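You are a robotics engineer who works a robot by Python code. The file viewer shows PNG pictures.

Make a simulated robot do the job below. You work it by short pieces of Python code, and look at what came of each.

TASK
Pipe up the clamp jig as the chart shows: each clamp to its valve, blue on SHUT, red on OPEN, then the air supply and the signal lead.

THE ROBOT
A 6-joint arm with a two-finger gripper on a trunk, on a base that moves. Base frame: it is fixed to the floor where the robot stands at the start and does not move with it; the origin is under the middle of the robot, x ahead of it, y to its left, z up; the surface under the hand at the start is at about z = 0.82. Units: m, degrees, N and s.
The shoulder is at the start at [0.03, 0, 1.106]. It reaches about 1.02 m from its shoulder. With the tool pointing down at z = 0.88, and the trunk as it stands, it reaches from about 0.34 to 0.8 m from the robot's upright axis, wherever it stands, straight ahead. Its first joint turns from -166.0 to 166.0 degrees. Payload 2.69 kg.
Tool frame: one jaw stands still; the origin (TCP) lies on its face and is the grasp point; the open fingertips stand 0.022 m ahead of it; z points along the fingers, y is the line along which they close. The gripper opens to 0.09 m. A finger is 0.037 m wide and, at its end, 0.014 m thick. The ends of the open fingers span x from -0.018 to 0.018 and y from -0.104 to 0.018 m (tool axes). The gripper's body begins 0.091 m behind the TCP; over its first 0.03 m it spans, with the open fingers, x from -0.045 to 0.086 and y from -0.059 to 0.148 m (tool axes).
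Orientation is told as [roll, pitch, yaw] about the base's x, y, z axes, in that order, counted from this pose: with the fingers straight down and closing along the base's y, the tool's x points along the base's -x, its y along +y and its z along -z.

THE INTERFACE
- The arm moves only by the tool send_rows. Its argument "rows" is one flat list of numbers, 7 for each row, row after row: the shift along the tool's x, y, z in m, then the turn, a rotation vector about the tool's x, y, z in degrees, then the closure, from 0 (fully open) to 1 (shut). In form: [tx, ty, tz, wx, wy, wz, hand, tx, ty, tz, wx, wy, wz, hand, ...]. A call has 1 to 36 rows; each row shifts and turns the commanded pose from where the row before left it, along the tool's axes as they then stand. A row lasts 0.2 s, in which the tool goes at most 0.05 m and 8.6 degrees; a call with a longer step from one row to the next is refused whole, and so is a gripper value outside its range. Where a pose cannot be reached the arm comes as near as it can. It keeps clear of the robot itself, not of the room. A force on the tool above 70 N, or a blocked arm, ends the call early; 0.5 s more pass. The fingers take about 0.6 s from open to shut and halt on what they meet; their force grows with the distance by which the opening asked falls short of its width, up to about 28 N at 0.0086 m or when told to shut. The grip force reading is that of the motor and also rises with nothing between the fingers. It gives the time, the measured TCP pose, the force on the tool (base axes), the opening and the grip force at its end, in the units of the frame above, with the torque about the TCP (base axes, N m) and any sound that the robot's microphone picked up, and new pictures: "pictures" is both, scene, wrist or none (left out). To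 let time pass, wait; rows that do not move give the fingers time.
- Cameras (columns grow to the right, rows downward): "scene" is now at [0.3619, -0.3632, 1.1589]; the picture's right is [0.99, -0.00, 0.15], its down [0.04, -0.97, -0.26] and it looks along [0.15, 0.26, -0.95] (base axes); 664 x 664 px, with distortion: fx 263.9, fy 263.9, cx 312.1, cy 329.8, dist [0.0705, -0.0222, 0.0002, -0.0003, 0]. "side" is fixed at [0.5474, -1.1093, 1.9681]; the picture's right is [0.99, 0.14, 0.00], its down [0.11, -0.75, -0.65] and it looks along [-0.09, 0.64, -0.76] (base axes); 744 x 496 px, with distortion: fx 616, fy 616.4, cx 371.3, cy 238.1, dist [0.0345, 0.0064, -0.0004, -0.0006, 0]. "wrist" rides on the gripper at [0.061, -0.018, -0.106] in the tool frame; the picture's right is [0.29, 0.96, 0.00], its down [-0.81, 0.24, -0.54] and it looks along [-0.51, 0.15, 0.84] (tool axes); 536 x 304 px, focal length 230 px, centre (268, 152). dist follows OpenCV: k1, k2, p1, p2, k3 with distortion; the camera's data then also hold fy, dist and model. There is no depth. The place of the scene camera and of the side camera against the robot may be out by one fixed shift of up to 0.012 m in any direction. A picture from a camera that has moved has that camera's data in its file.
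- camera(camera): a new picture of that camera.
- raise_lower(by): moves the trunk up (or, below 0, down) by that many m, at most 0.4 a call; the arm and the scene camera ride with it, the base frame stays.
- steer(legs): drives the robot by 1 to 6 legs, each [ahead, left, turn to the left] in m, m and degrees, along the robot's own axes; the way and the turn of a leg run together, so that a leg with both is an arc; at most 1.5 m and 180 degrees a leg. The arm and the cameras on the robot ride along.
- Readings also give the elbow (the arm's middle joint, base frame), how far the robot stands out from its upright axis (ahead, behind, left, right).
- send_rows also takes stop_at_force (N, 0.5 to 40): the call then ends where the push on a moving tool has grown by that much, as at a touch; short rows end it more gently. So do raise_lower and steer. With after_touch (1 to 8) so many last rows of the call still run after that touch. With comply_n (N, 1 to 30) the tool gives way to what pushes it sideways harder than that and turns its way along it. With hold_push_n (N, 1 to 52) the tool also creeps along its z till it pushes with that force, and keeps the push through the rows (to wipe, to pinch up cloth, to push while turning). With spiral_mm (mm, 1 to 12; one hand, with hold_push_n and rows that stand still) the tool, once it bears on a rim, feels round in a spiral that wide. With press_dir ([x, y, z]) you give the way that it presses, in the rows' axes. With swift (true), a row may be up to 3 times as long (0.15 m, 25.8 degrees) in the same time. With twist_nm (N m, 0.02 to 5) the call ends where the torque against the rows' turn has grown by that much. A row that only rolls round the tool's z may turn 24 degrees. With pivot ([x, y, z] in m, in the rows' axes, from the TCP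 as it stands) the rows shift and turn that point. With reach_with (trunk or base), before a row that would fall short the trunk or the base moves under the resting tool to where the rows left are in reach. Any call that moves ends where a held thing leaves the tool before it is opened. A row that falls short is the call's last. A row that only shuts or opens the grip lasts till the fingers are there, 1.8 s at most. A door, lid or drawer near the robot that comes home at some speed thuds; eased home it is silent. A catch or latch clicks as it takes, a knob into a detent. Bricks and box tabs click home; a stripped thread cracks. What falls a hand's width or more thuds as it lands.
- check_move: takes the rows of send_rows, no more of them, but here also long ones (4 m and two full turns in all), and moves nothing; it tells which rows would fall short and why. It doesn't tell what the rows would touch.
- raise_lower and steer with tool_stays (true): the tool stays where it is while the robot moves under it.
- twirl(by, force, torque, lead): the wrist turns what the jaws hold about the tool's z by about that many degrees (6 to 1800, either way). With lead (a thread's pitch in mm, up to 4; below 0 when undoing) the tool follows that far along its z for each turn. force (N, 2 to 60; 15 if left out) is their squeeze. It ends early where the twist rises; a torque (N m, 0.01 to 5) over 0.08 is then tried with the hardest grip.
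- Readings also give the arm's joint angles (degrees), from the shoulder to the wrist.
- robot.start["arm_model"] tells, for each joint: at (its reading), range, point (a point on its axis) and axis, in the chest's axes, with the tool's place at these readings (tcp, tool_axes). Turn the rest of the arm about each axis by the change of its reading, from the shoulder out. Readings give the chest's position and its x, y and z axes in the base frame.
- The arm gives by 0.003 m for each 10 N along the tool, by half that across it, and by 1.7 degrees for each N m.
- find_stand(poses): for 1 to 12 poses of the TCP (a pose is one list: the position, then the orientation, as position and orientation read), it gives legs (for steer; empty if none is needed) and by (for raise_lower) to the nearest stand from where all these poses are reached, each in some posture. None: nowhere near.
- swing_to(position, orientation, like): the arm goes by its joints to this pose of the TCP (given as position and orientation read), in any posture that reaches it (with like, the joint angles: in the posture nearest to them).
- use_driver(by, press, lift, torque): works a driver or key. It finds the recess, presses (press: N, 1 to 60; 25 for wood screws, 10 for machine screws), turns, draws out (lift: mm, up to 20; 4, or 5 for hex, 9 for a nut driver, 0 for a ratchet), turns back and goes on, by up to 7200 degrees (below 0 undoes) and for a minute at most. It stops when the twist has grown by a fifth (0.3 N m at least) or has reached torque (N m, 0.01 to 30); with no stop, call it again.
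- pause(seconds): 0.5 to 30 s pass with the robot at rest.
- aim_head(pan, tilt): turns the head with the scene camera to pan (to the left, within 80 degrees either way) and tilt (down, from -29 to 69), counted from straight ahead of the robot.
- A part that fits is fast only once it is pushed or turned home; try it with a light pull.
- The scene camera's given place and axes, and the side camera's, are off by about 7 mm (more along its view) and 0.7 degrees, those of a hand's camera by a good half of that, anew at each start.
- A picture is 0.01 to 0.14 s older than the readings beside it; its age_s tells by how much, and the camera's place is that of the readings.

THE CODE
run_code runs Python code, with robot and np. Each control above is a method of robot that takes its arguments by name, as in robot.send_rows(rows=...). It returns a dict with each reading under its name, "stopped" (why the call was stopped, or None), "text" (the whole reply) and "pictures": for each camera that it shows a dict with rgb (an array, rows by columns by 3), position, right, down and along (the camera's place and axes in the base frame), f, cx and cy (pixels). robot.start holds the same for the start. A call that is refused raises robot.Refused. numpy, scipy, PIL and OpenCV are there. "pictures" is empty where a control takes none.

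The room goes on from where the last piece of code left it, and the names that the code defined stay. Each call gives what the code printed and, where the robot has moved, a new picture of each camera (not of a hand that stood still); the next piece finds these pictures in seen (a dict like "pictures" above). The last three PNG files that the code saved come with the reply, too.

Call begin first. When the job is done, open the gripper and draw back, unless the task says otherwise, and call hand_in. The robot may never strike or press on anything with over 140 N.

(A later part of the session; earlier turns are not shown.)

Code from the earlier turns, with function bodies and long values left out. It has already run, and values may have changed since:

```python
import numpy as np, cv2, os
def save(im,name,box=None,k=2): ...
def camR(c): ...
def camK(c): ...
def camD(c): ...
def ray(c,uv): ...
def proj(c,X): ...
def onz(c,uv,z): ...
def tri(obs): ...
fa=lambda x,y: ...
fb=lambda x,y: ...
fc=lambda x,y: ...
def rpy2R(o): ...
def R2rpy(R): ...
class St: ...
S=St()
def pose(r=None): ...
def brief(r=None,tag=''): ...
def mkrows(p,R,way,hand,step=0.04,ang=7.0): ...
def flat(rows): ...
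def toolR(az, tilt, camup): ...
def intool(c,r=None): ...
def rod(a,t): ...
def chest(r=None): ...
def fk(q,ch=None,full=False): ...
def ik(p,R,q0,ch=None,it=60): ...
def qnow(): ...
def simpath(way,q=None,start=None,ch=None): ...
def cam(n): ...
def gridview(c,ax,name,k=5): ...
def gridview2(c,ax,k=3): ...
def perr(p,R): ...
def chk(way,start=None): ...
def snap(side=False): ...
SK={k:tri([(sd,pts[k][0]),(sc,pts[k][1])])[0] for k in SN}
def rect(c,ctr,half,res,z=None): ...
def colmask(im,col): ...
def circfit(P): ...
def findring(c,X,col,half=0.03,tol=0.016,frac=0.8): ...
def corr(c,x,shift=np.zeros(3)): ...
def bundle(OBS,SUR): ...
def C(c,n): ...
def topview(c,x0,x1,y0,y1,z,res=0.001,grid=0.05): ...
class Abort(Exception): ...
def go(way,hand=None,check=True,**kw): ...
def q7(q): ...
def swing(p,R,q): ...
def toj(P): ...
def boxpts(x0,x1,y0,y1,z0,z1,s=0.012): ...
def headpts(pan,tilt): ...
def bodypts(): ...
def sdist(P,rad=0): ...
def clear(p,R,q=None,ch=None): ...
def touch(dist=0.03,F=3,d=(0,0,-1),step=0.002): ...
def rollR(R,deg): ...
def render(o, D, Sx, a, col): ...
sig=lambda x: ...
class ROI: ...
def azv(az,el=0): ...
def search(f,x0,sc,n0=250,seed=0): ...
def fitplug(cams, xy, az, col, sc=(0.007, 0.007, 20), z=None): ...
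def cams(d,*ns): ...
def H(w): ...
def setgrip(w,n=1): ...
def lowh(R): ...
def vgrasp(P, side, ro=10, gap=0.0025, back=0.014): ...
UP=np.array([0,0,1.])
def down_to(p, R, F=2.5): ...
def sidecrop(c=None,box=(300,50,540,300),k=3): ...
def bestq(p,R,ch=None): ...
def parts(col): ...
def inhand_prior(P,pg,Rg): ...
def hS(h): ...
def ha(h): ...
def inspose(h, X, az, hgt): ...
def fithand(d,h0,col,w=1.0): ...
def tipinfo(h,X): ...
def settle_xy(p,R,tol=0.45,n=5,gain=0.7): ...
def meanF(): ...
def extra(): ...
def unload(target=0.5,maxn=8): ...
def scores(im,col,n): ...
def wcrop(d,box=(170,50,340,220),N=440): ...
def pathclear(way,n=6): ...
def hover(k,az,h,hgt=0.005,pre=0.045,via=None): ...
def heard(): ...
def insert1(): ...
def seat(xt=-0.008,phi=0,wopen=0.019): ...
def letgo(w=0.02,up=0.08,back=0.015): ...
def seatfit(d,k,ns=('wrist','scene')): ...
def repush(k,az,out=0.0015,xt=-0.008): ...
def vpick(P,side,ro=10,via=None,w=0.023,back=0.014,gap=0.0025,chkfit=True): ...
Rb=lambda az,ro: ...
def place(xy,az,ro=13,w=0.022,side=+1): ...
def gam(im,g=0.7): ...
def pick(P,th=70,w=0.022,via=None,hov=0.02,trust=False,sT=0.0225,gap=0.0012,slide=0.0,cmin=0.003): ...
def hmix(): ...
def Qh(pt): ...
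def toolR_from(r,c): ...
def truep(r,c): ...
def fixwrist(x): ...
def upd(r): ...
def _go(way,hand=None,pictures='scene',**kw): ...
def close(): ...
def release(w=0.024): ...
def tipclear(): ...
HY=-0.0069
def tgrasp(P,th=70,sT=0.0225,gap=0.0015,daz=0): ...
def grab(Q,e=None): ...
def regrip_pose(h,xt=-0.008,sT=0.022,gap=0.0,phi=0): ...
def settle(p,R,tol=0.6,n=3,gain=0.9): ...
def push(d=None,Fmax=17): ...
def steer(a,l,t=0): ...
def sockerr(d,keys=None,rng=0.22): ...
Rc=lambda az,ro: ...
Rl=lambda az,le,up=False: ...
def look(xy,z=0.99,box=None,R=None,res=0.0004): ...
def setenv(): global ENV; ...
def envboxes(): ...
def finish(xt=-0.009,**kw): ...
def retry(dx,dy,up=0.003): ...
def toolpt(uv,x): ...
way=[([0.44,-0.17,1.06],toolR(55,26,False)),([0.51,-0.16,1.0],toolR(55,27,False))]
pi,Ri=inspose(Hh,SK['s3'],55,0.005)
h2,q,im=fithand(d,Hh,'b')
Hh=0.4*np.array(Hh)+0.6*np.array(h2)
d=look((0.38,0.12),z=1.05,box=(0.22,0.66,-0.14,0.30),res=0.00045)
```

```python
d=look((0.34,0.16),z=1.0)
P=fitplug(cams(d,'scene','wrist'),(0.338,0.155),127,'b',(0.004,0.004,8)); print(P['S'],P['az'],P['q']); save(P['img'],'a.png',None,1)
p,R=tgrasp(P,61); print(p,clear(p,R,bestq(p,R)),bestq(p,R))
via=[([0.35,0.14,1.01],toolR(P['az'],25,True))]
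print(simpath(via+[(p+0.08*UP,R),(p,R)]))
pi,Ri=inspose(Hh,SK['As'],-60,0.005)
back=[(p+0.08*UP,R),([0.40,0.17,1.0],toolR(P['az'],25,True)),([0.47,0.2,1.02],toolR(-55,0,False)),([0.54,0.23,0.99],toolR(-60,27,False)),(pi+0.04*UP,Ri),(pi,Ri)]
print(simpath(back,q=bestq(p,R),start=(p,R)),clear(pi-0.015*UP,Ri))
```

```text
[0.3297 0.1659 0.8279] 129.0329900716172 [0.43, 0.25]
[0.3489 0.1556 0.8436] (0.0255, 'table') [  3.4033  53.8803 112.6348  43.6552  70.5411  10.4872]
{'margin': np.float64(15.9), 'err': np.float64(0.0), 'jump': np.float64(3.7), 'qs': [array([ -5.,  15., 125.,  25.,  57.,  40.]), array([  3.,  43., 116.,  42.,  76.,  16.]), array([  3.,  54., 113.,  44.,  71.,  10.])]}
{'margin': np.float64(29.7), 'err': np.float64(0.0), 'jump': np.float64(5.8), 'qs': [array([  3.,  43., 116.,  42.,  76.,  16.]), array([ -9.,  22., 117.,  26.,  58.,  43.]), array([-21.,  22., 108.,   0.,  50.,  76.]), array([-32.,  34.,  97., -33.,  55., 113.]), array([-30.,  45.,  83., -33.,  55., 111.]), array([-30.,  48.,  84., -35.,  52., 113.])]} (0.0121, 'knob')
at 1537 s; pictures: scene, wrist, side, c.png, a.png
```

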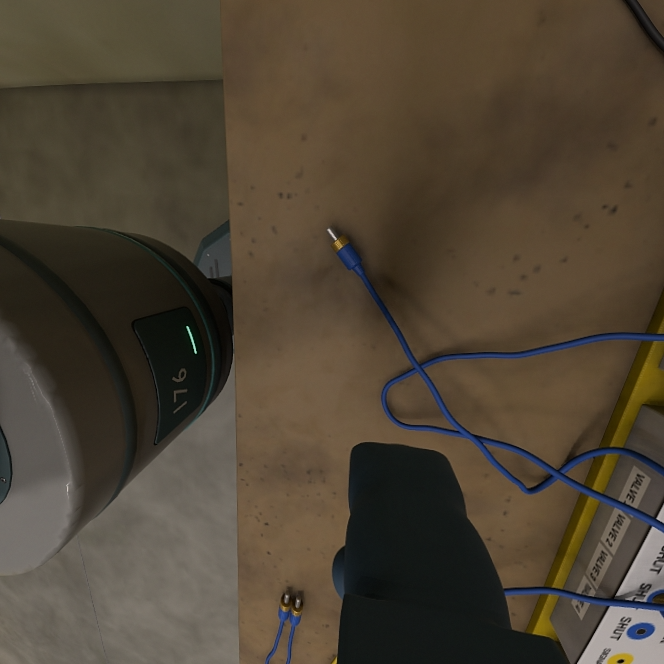

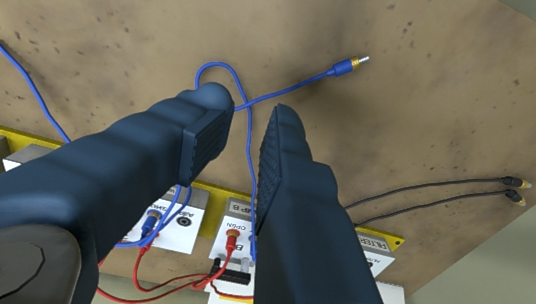

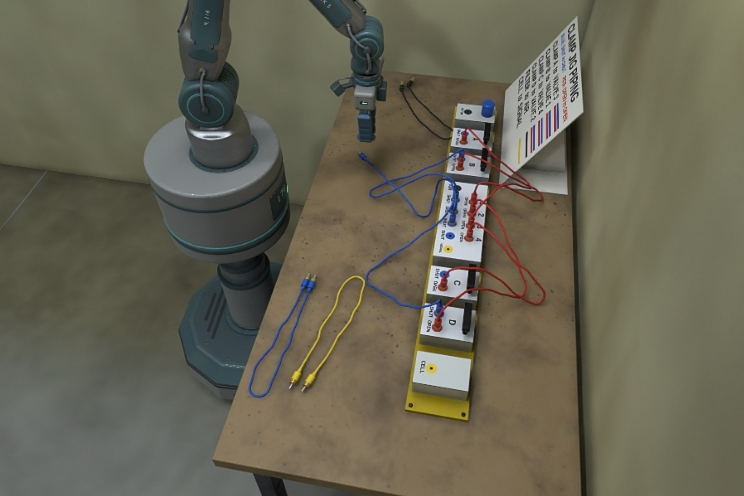

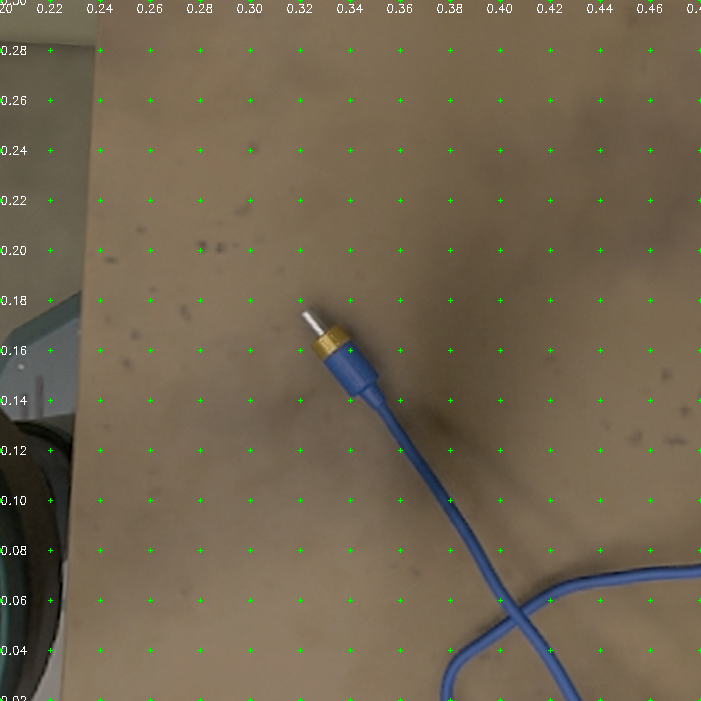

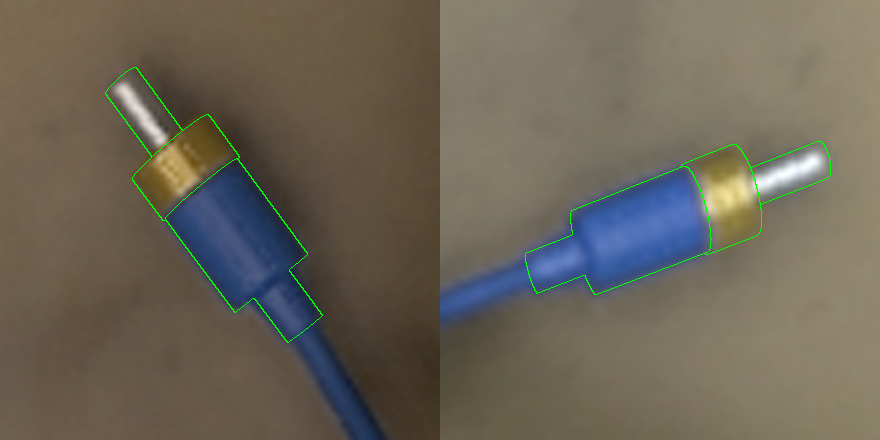

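```python
Hh=pick(P,th=62,w=0.022,via=via)
print(Hh); brief()
for az in (-30,-45,-60,-75,-90,-105,-120):
    pi,Ri=inspose(Hh,SK['As'],az,-0.008); Ru=toolR(az,0,False); pu=SK['As']-Ru@np.array([-0.009,HY,0.027])
    print(az,clear(pi,Ri),clear(pu,Ru),bestq(pi,Ri).round(0))
```

```text
pick [0.3489 0.1551 0.8434] clear (0.0236, 'table')
refit [0.2 0.3 0. ] -0.0 [0.45]
down: dz 0.2 xy err [0.2 0.5] F [-0.1, -0.6, -0.4] True
width 0.0128 28.2 prior [-0.0039 -0.0069  0.0261 62.1502  0.    ] fit [-0.0054 -0.0067  0.0254 61.318  -1.8627] 0.56
[-0.0047 -0.0067  0.0258 61.7341 -1.8627]
 t 1551.5 p [0.34936, 0.15592, 0.86296] o [0.18, 62.15, -50.768] F [-0.4, 0.6, -0.1] w 0.0128 g 28.2 q [3.3, 51.4, 0.0, 113.8, 43.7, 72.4, 11.2] 
   >> mean force: [0.01, 0.11, 0.0] | joints allow a turn about the tool's z of: [160.0, -180.0]
-30 (0.0319, 'knob') (0.0248, 'knob') [-29.  43.  99. -49.  31. 101.]
-45 (0.0215, 'knob') (0.0248, 'knob') [-30.  46.  92. -43.  41. 109.]
-60 (0.0128, 'knob') (0.0298, 'knob') [-30.  50.  84. -37.  51. 116.]
-75 (0.0076, 'knob') (0.0354, 'knob') [-30.  54.  75. -32.  61. 124.]
-90 (0.0121, 'knob') (0.0409, 'barA') [-29.  58.  66. -27.  71. 132.]
-105 (0.0159, 'knob') (0.0397, 'barA') [-27.  63.  57. -22.  80. 141.]
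-120 (0.0166, 'knob') (0.0369, 'barA') [-25.  67.  47. -17.  89. 150.]
at 1552 s; pictures: scene, wrist, side, a.png
```

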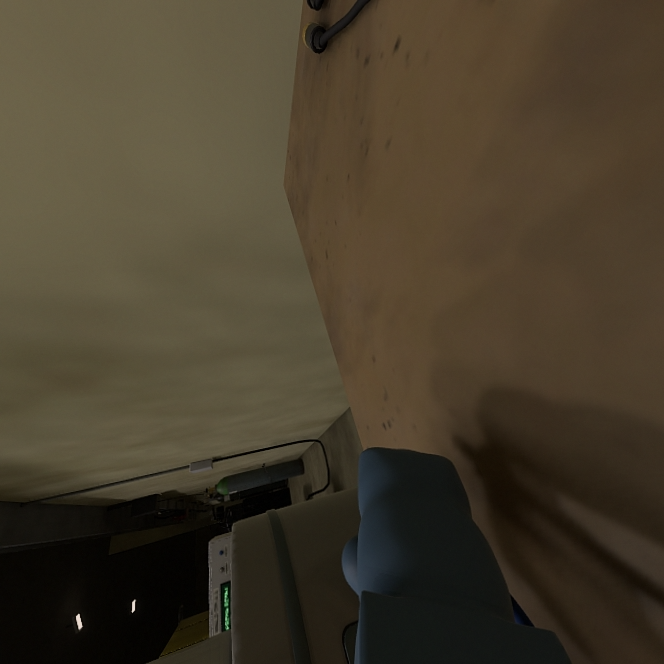

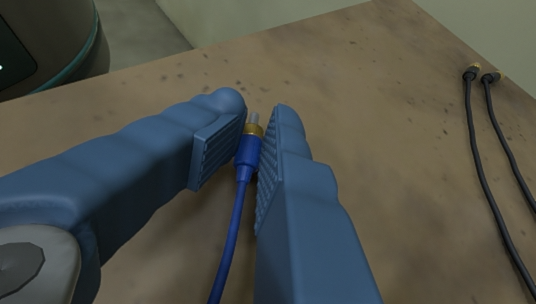

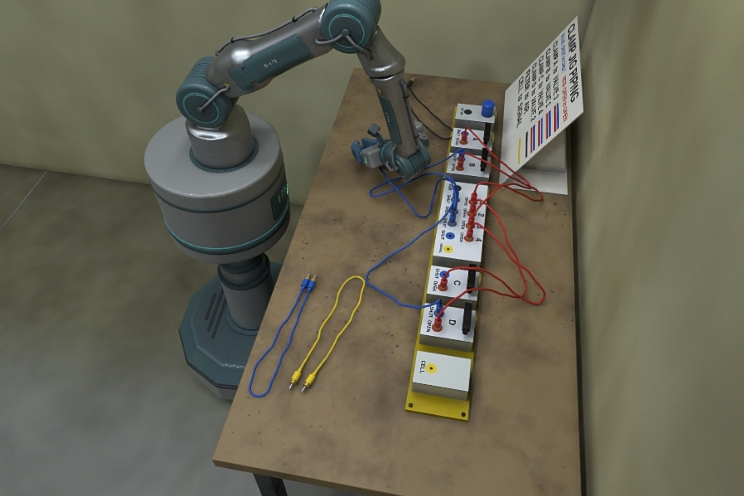

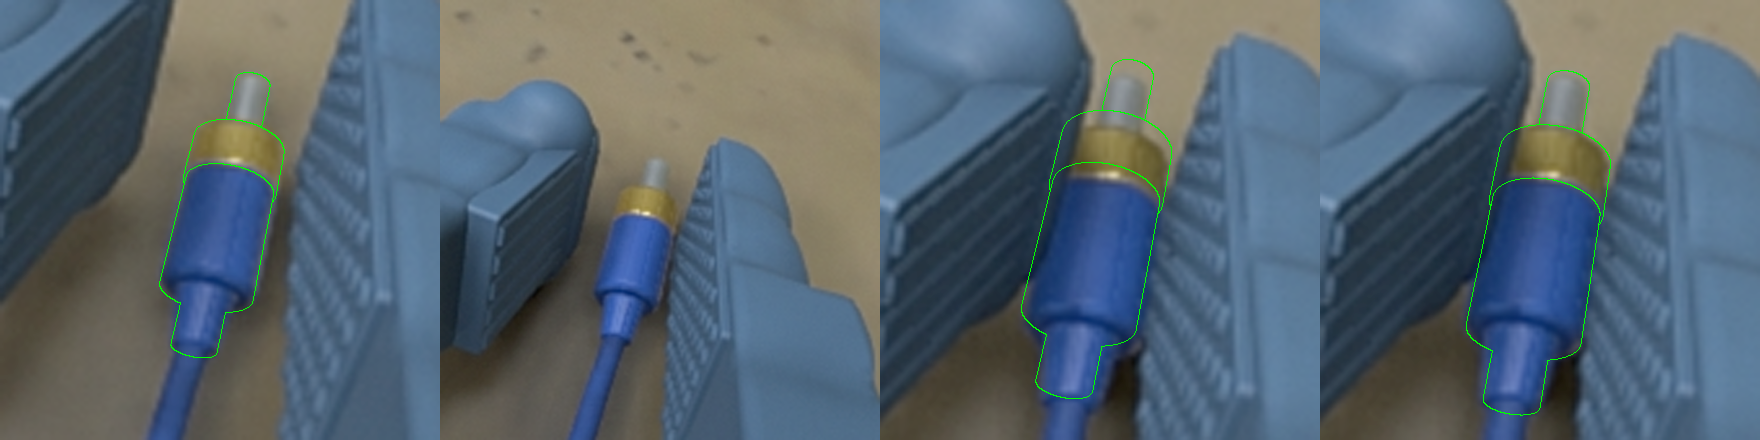

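```python
Rp=S.cmd[1]
way=[(S.cmd[0]+0.07*UP,Rp),([0.40,0.19,1.0],toolR(P['az'],25,True)),([0.45,0.24,1.02],toolR(-55,0,False)),([0.50,0.25,1.0],toolR(-65,27,False))]
print(simpath(way),pathclear(way))
go(way,step=0.012,ang=5); d=snap(True)
h2,q,im=fithand(d,Hh,'b'); print(Hh,h2,q); save(im,'a.png',None,1); brief()
keep=S.r['head pan, tilt']
for pt in ([10,15],[10,35],[40,20],[70,20],[-20,35]):
    S.r['head pan, tilt']=pt
    pi,Ri=inspose(Hh,SK['As'],-65,-0.008); Ru=toolR(-65,0,False); pu=SK['As']-Ru@np.array([-0.009,HY,0.027])
    print(pt,clear(pi,Ri),clear(pu,Ru))
S.r['head pan, tilt']=keep
```

```text
{'margin': np.float64(30.1), 'err': np.float64(0.0), 'jump': np.float64(5.6), 'qs': [array([  3.,  42., 116.,  42.,  78.,  16.]), array([-11.,  22., 116.,  27.,  57.,  45.]), array([-26.,  21., 109.,   0.,  50.,  81.]), array([-36.,  32.,  99., -31.,  59., 120.])]} (0.0257, 'table')
[-0.0047 -0.0067  0.0258 61.7341 -1.8627] [-0.0054 -0.0063  0.0258 61.0879 -0.9283] 0.55
 t 1558.6 p [0.49872, 0.25052, 1.00019] o [0.218, -27.027, -65.115] F [-0.7, 0.0, -0.3] w 0.0128 g 27.3 q [-36.2, 31.6, 0.0, 99.6, -31.5, 58.5, 120.7] 
   >> mean force: [0.1, 0.03, -0.47] | joints allow a turn about the tool's z of: [50.0, -290.0]
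[10, 15] (0.0116, 'knob') (0.0311, 'knob')
[10, 35] (0.0179, 'knob') (0.0351, 'knob')
[40, 20] (0.0057, 'knob') (0.0305, 'knob')
[70, 20] (0.0481, 'knob') (0.0666, 'knob')
[-20, 35] (0.0226, 'knob') (0.0399, 'barA')
at 1559 s; pictures: scene, wrist, side, a.png
```

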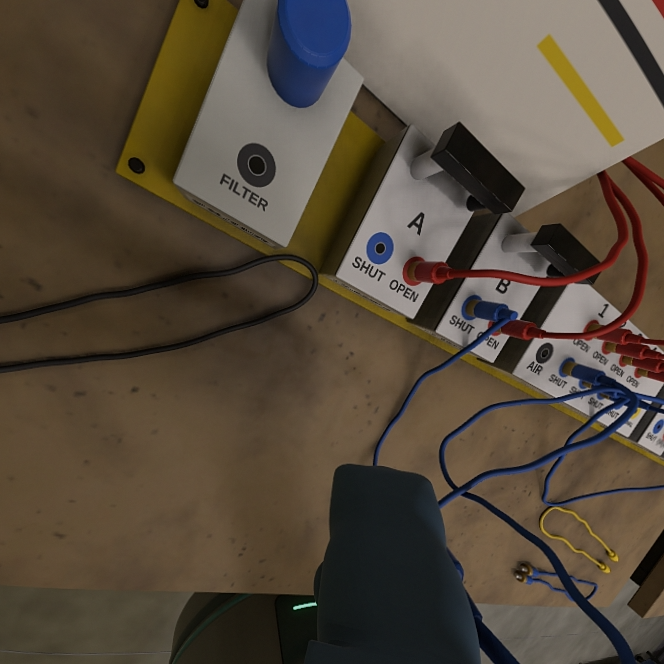

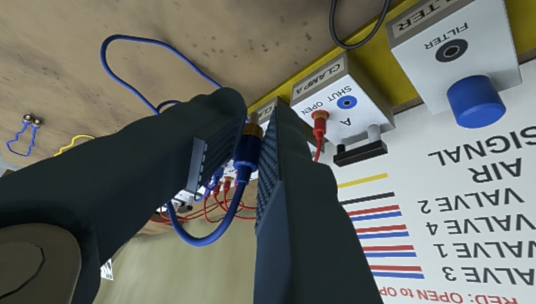

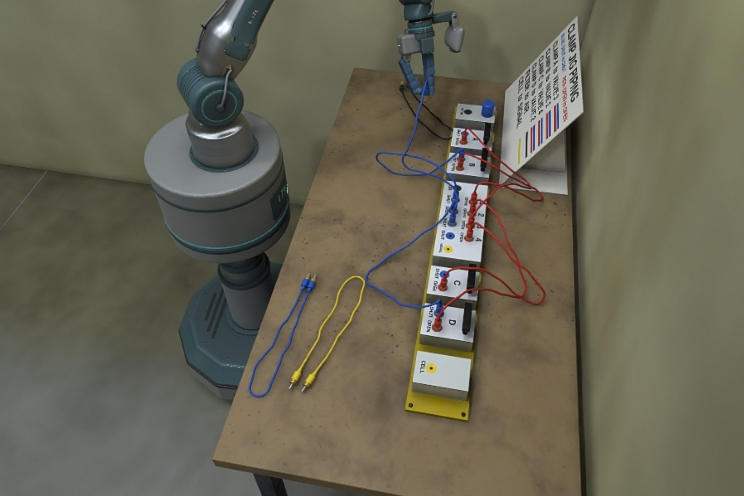

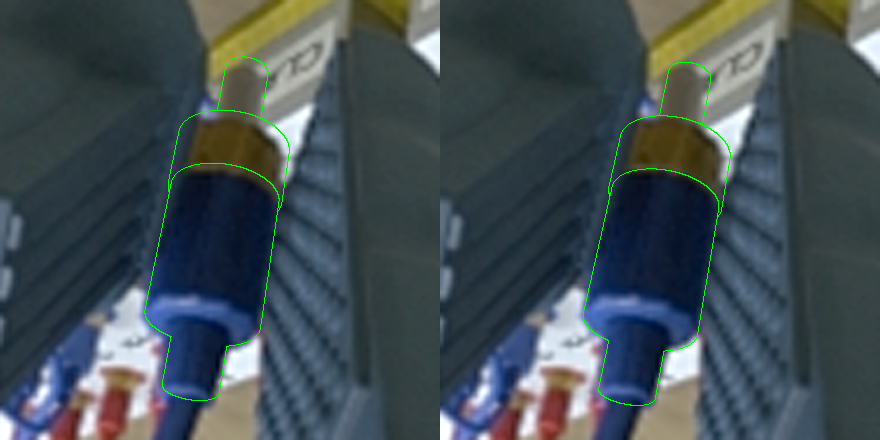

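```python
save(d['side']['rgb'],'a.png',(360,80,500,240),7); save(gam(d['scene']['rgb']),'b.png',(400,290,664,560),4)
```

```text
at 1559 s; pictures: a.png, b.png
```

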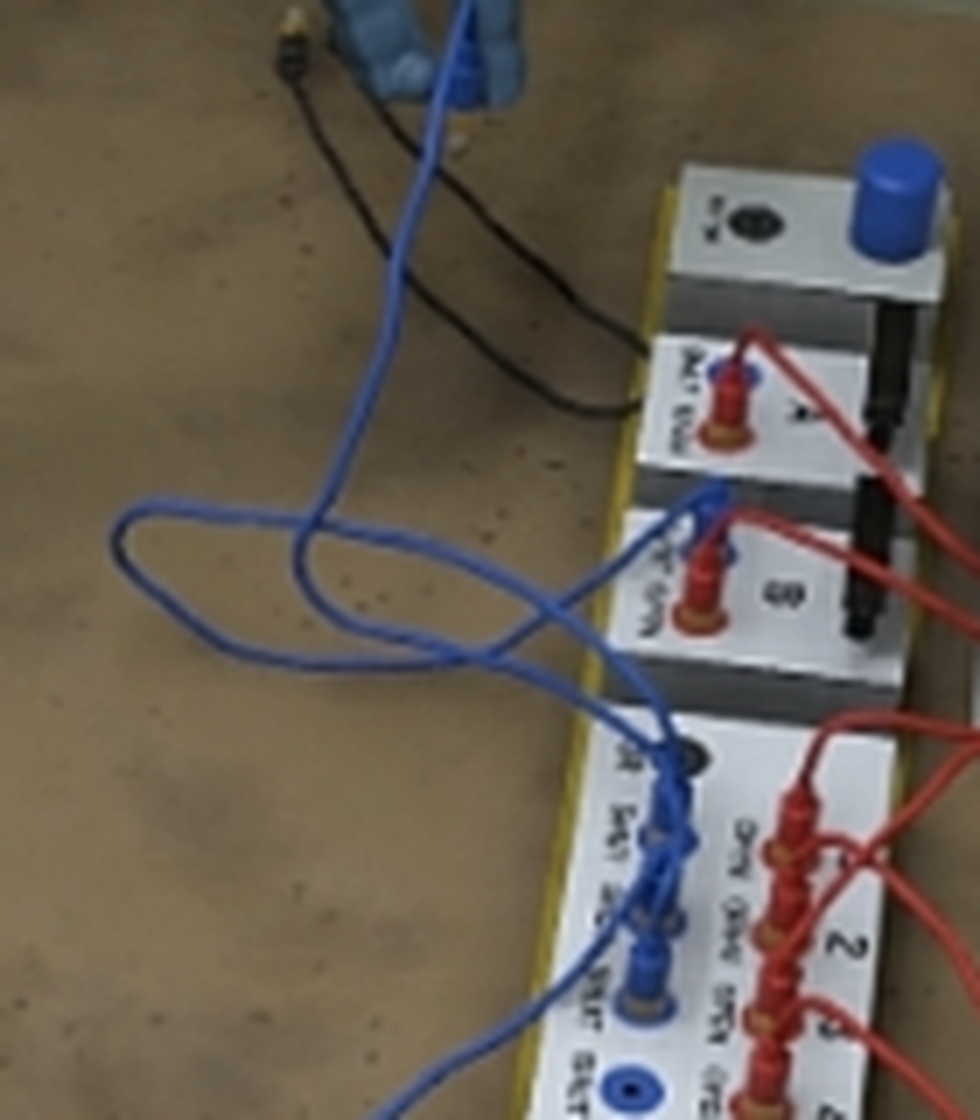

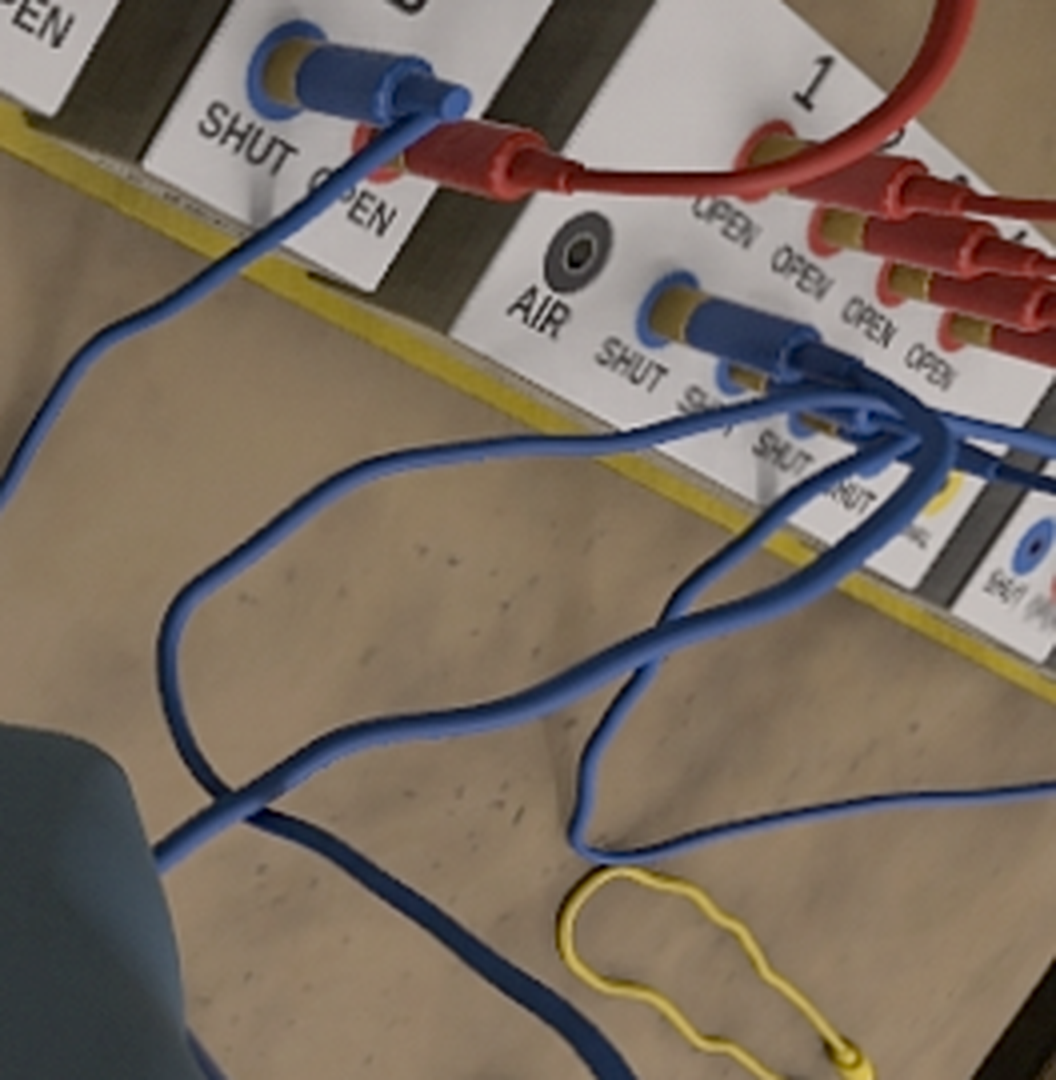

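```python
Ra=toolR(-65,15,False)
way=[([0.43,0.12,1.08],Ra),([0.41,-0.04,1.16],Ra),([0.42,-0.13,1.27],Ra)]
print(simpath(way)); go(way,step=0.01,ang=4); d=snap(True); brief()
save(d['side']['rgb'],'a.png',(340,80,500,260),6)
```

```text
{'margin': np.float64(28.1), 'err': np.float64(0.0), 'jump': np.float64(3.4), 'qs': [array([-21.,   9., 117., -18.,  54.,  97.]), array([  1.,  -2., 117., -16.,  59.,  72.]), array([ 14.,  -2., 100., -12.,  73.,  54.])]}
 t 1570.5 p [0.41724, -0.13123, 1.26869] o [-0.242, -15.036, -65.165] F [-0.2, -0.4, -0.4] w 0.0128 g 28.1 q [13.6, -2.8, 0.0, 100.9, -12.4, 73.0, 54.7] 
   >> mean force: [-0.27, 0.07, -0.89] | joints allow a turn about the tool's z of: [110.0, -220.0]
at 1571 s; pictures: scene, wrist, side, a.png
```

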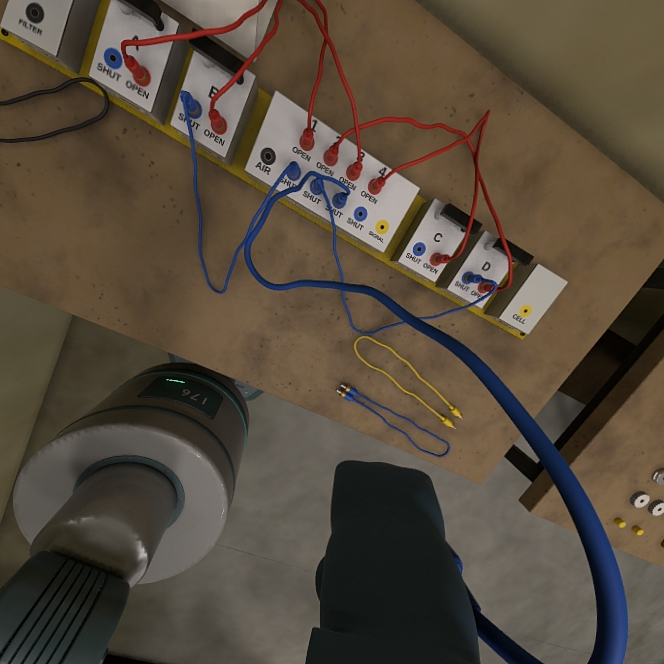

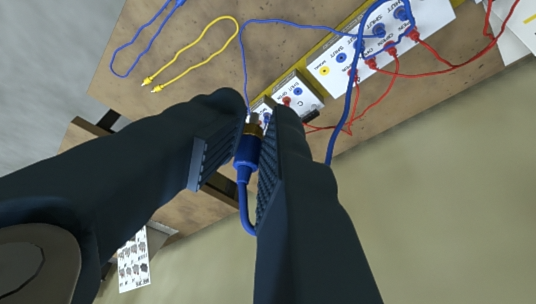

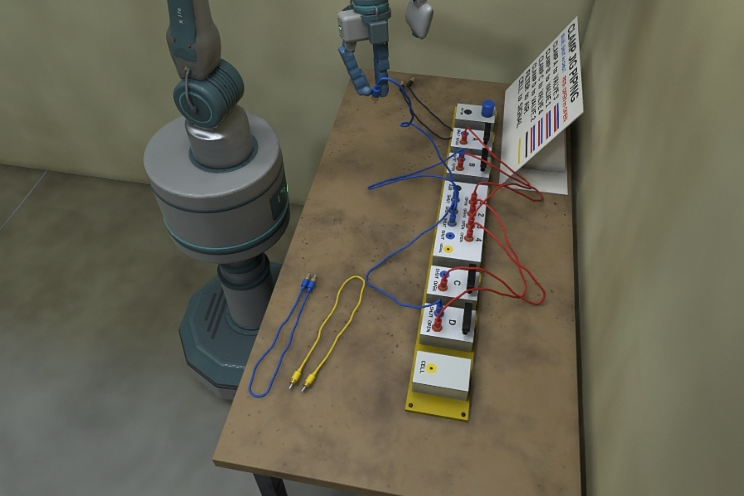

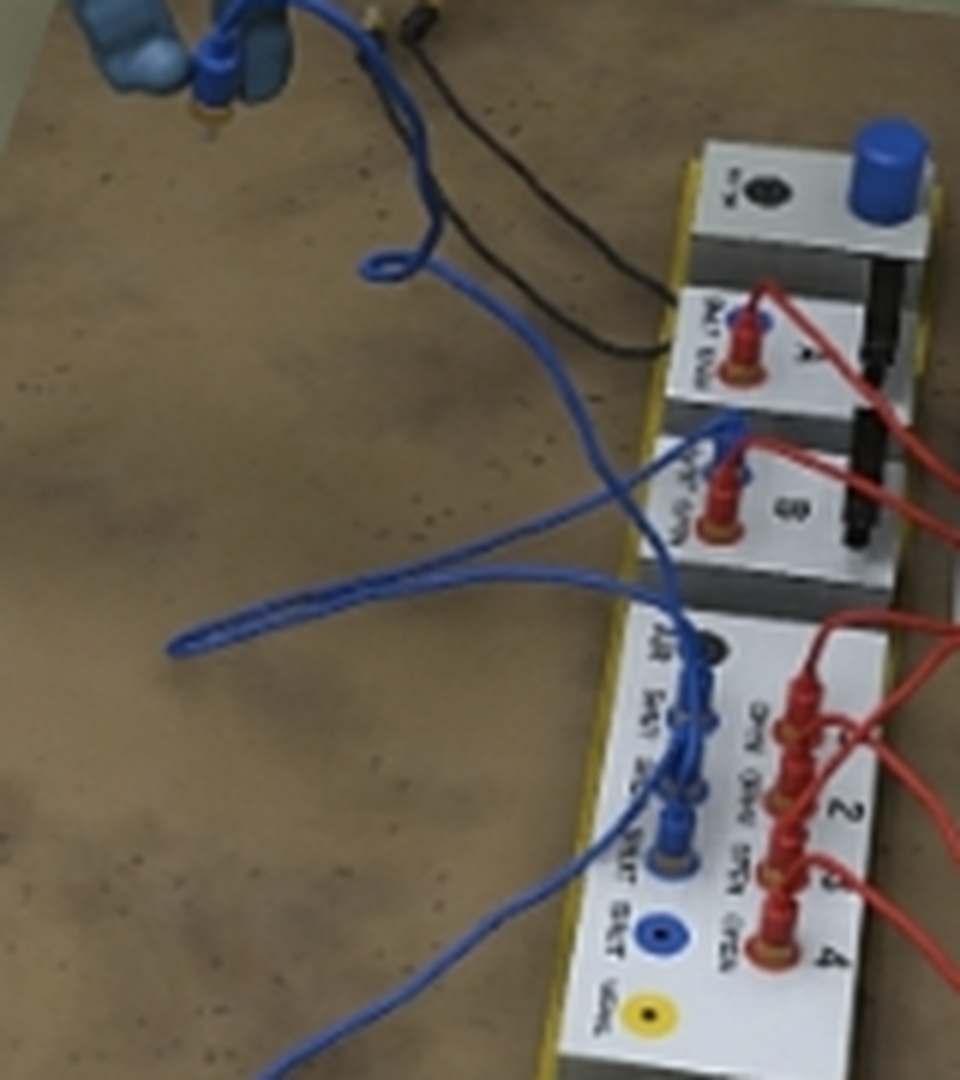

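```python
way=[([0.37,0.03,1.22],Ra),([0.37,0.17,1.13],Ra),([0.43,0.25,1.04],toolR(-65,25,False)),([0.51,0.26,1.0],toolR(-65,28,False))]
print(simpath(way)); go(way,step=0.009,ang=4); d=snap(True); brief()
h3,q,im=fithand(d,Hh,'b'); print(Hh,h2,h3,q)
save(d['side']['rgb'],'a.png',(340,80,500,260),6)
```

```text
{'margin': np.float64(29.1), 'err': np.float64(0.0), 'jump': np.float64(3.2), 'qs': [array([-11.,  -9., 115., -15.,  71.,  81.]), array([-31.,   2., 118., -17.,  63., 104.]), array([-40.,  22., 108., -28.,  60., 121.]), array([-36.,  34.,  96., -32.,  60., 120.])]}
 t 1585.0 p [0.50697, 0.25995, 0.99943] o [0.029, -28.109, -65.135] F [0.7, 0.6, 0.3] w 0.0128 g 28.3 q [-36.8, 33.4, 0.0, 96.8, -32.0, 60.3, 121.1] 
   >> mean force: [0.28, 0.14, -0.35] | joints allow a turn about the tool's z of: [50.0, -290.0]
[-0.0047 -0.0067  0.0258 61.7341 -1.8627] [-0.0054 -0.0063  0.0258 61.0879 -0.9283] [-0.0053 -0.0065  0.0258 60.582  -1.4014] 0.51
at 1585 s; pictures: scene, wrist, side, a.png
```

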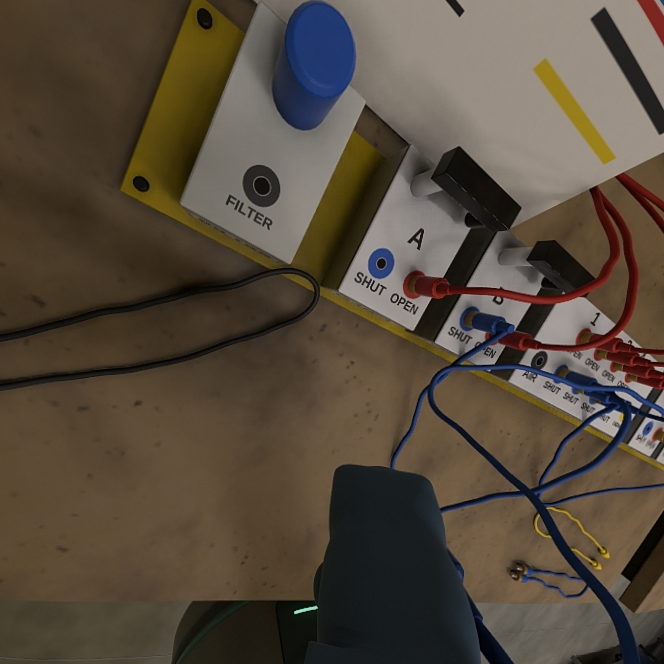

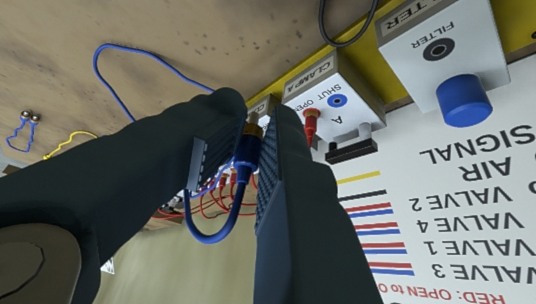

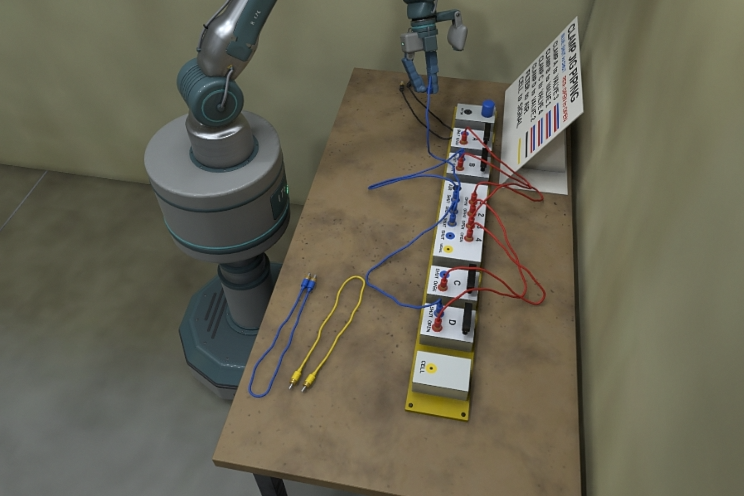

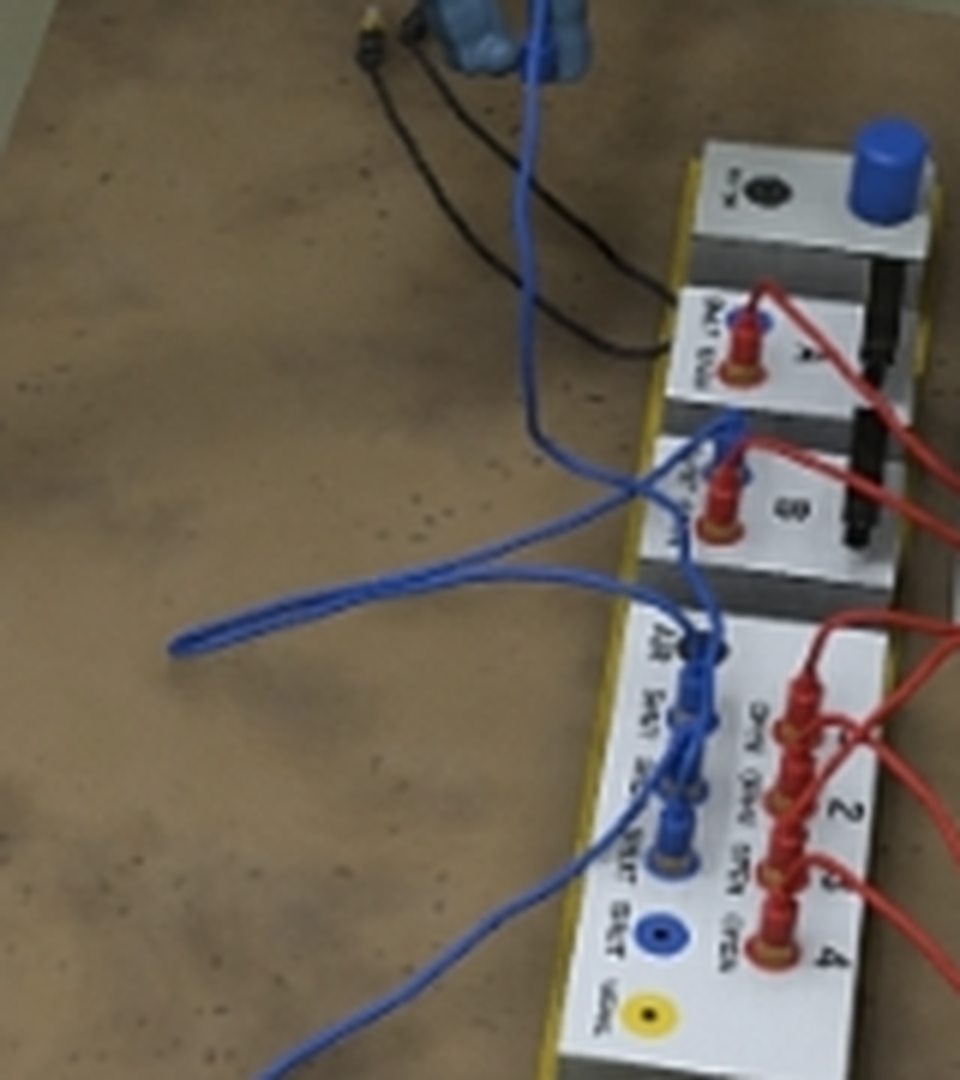

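```python
Hh=(np.array(h2)+np.array(h3)+0.5*np.array(Hh))/2.5
upd(robot.aim_head(pan=70,tilt=20))
hover('As',-65,Hh,pre=0.035,via=[([0.56,0.255,0.96],toolR(-65,28.5,False))])
```

```text
clear (0.0189, 'plugAo') (0.0464, 'knob')
{'wrist': [('As', array([0.4, 0.3]))], 'scene': []}
tip [ 0.1 -0.1  4.8] [ 0.53  0.05 -0.23] [-30.7, 49.8, 0.0, 81.5, -35.6, 56.2, 118.9]
at 1594 s; pictures: scene, wrist, side, a.png
```

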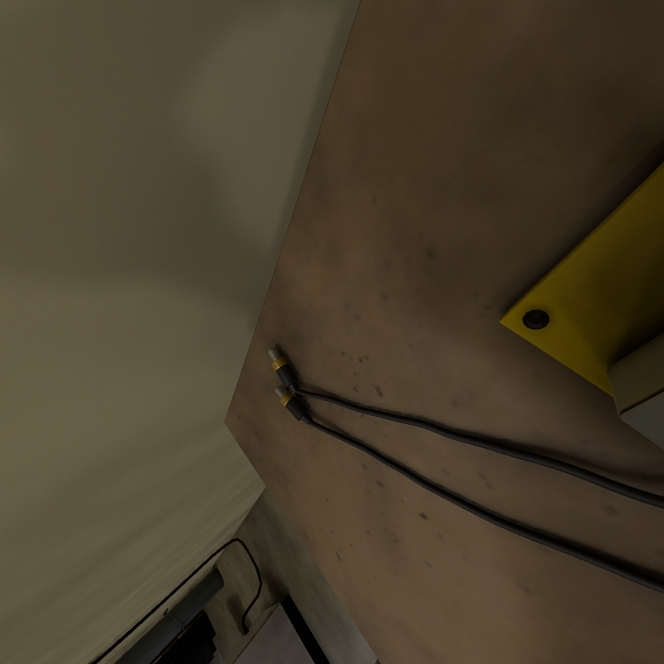

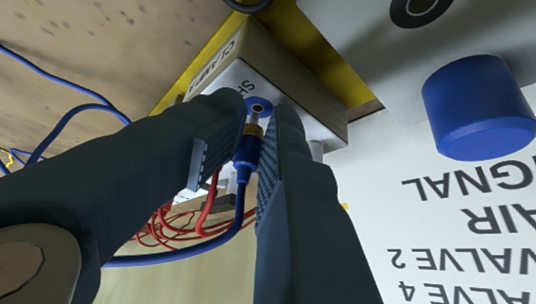

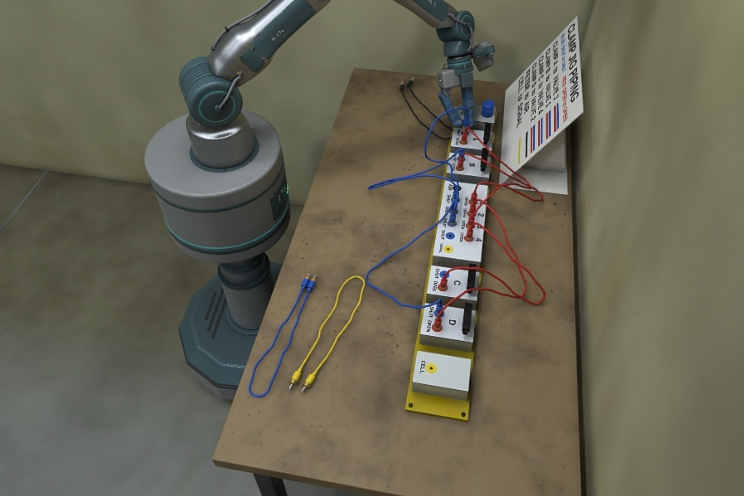

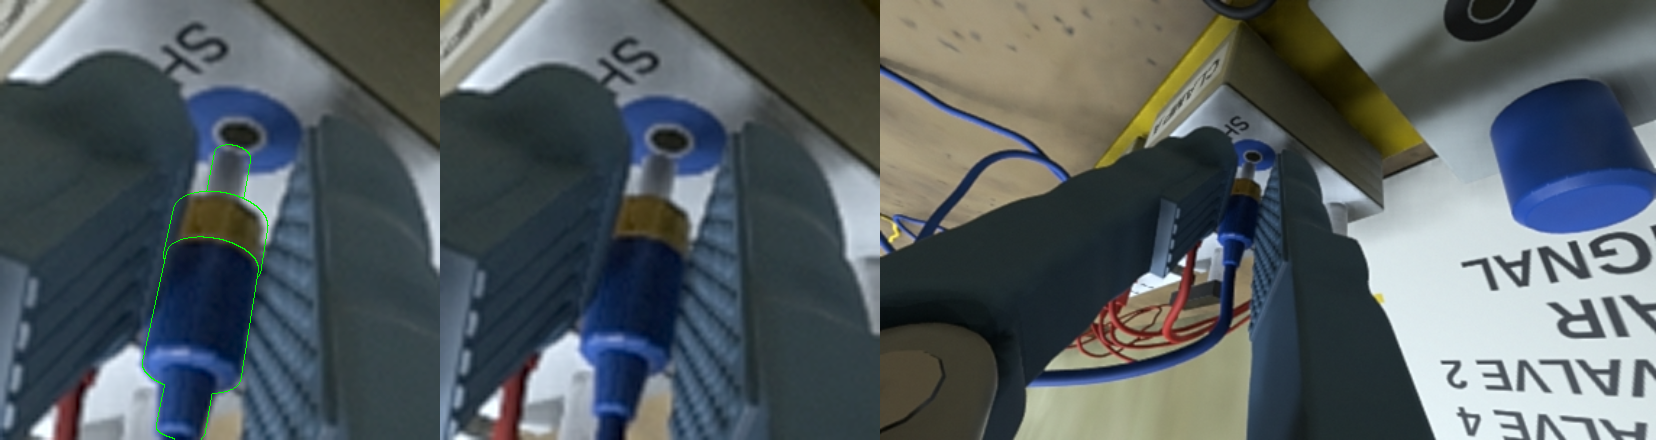

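```python
d=retry(0.4,0.2,up=-0.002)
print(finish()); brief()
```

```text
retry at [0.6 0.1 2.6] [ 0.24  0.54 -0.38]
in [ 1.1  0.  -6.1] [0.61 1.35 3.36] tipclear 0.7 1.2/-0.2 -0.4/-0.2 -2.0/-0.7 -3.1/1.6 -3.9/2.0 -4.9/3.8 -6.1/3.4
regrip [ 0.9 -0.4 -6.5] [1.73 0.06 0.09] 0.013 28.1
['heard: snap'] [  0.9  -0.4 -12.8]
push [  0.8  -0.3 -14.2] [-0.46  0.15 19.12] tipclear 3.3 -6.5/2.7 -7.9/4.9 -8.5/5.6 -9.3/8.4 -10.1/10.8 -12.8/8.5 -14.2/10.0 -14.2/14.7 -14.2/19.1
eased [2.86 0.72 4.56] [  0.8  -0.4 -14.2] []
['Bo', 'o1', 's1', 'Bs', 'o2', 'Do', 'Ao', 'o3', 'o4', 'Co', 'Ds', 's2', 's3', 'As'] [-0.1, 0.1, -0.3] []
True
 t 1623.6 p [0.61051, 0.25557, 0.97551] o [-0.144, 0.037, -65.046] F [-0.1, 0.1, -0.3] w 0.0196 g 0.1 q [-21.1, 43.2, 0.0, 77.7, 0.0, 59.1, 86.6] 
   >> joints allow a turn about the tool's z of: [80.0, -260.0]
at 1624 s; pictures: scene, wrist, side, a.png
```

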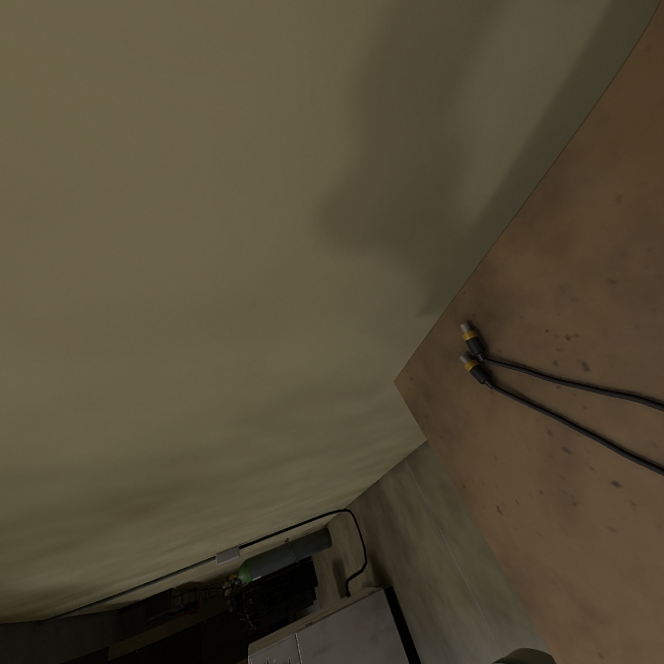

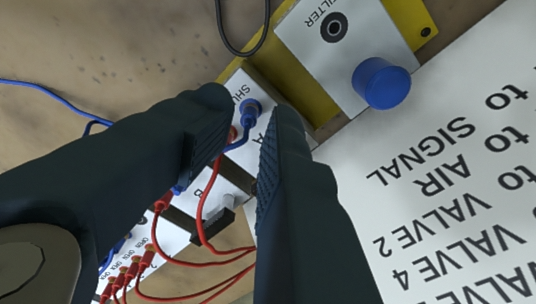

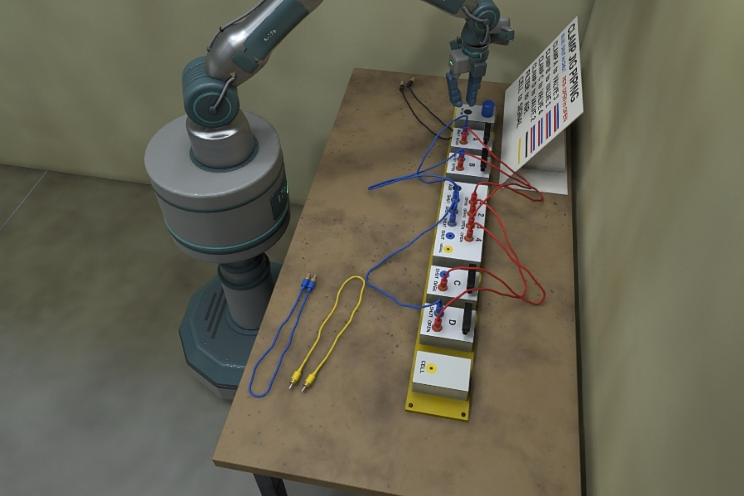

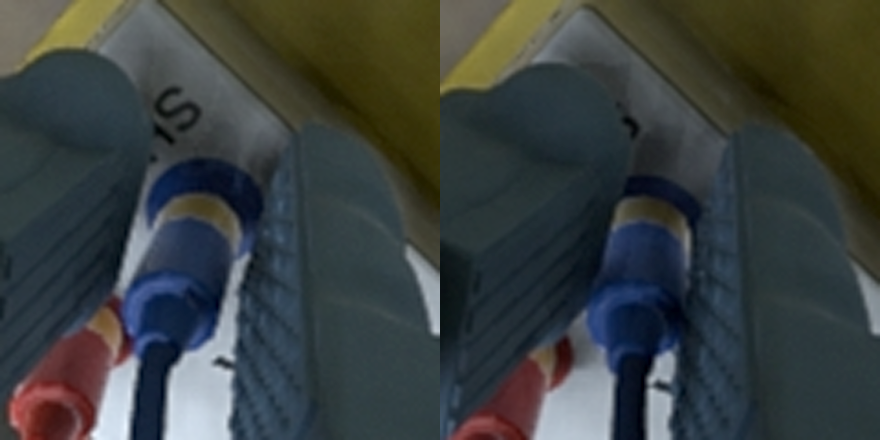

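```python
go([(np.r_[S.cmd[0][:2],1.08],S.cmd[1])]); upd(robot.aim_head(pan=10,tilt=15))
d=look((0.585,0.04),z=1.06)
save(gam(topview(C(d['scene'],'scene'),0.44,0.72,-0.14,0.26,0.90,0.0004,0.02)),'c.png',None,1)
save(d['side']['rgb'],'a.png',(350,100,510,260),6); save(d['wrist']['rgb'],'b.png',(268,40,536,304),3.5)
```

```text
at 1630 s; pictures: scene, wrist, side, c.png, a.png, b.png
```

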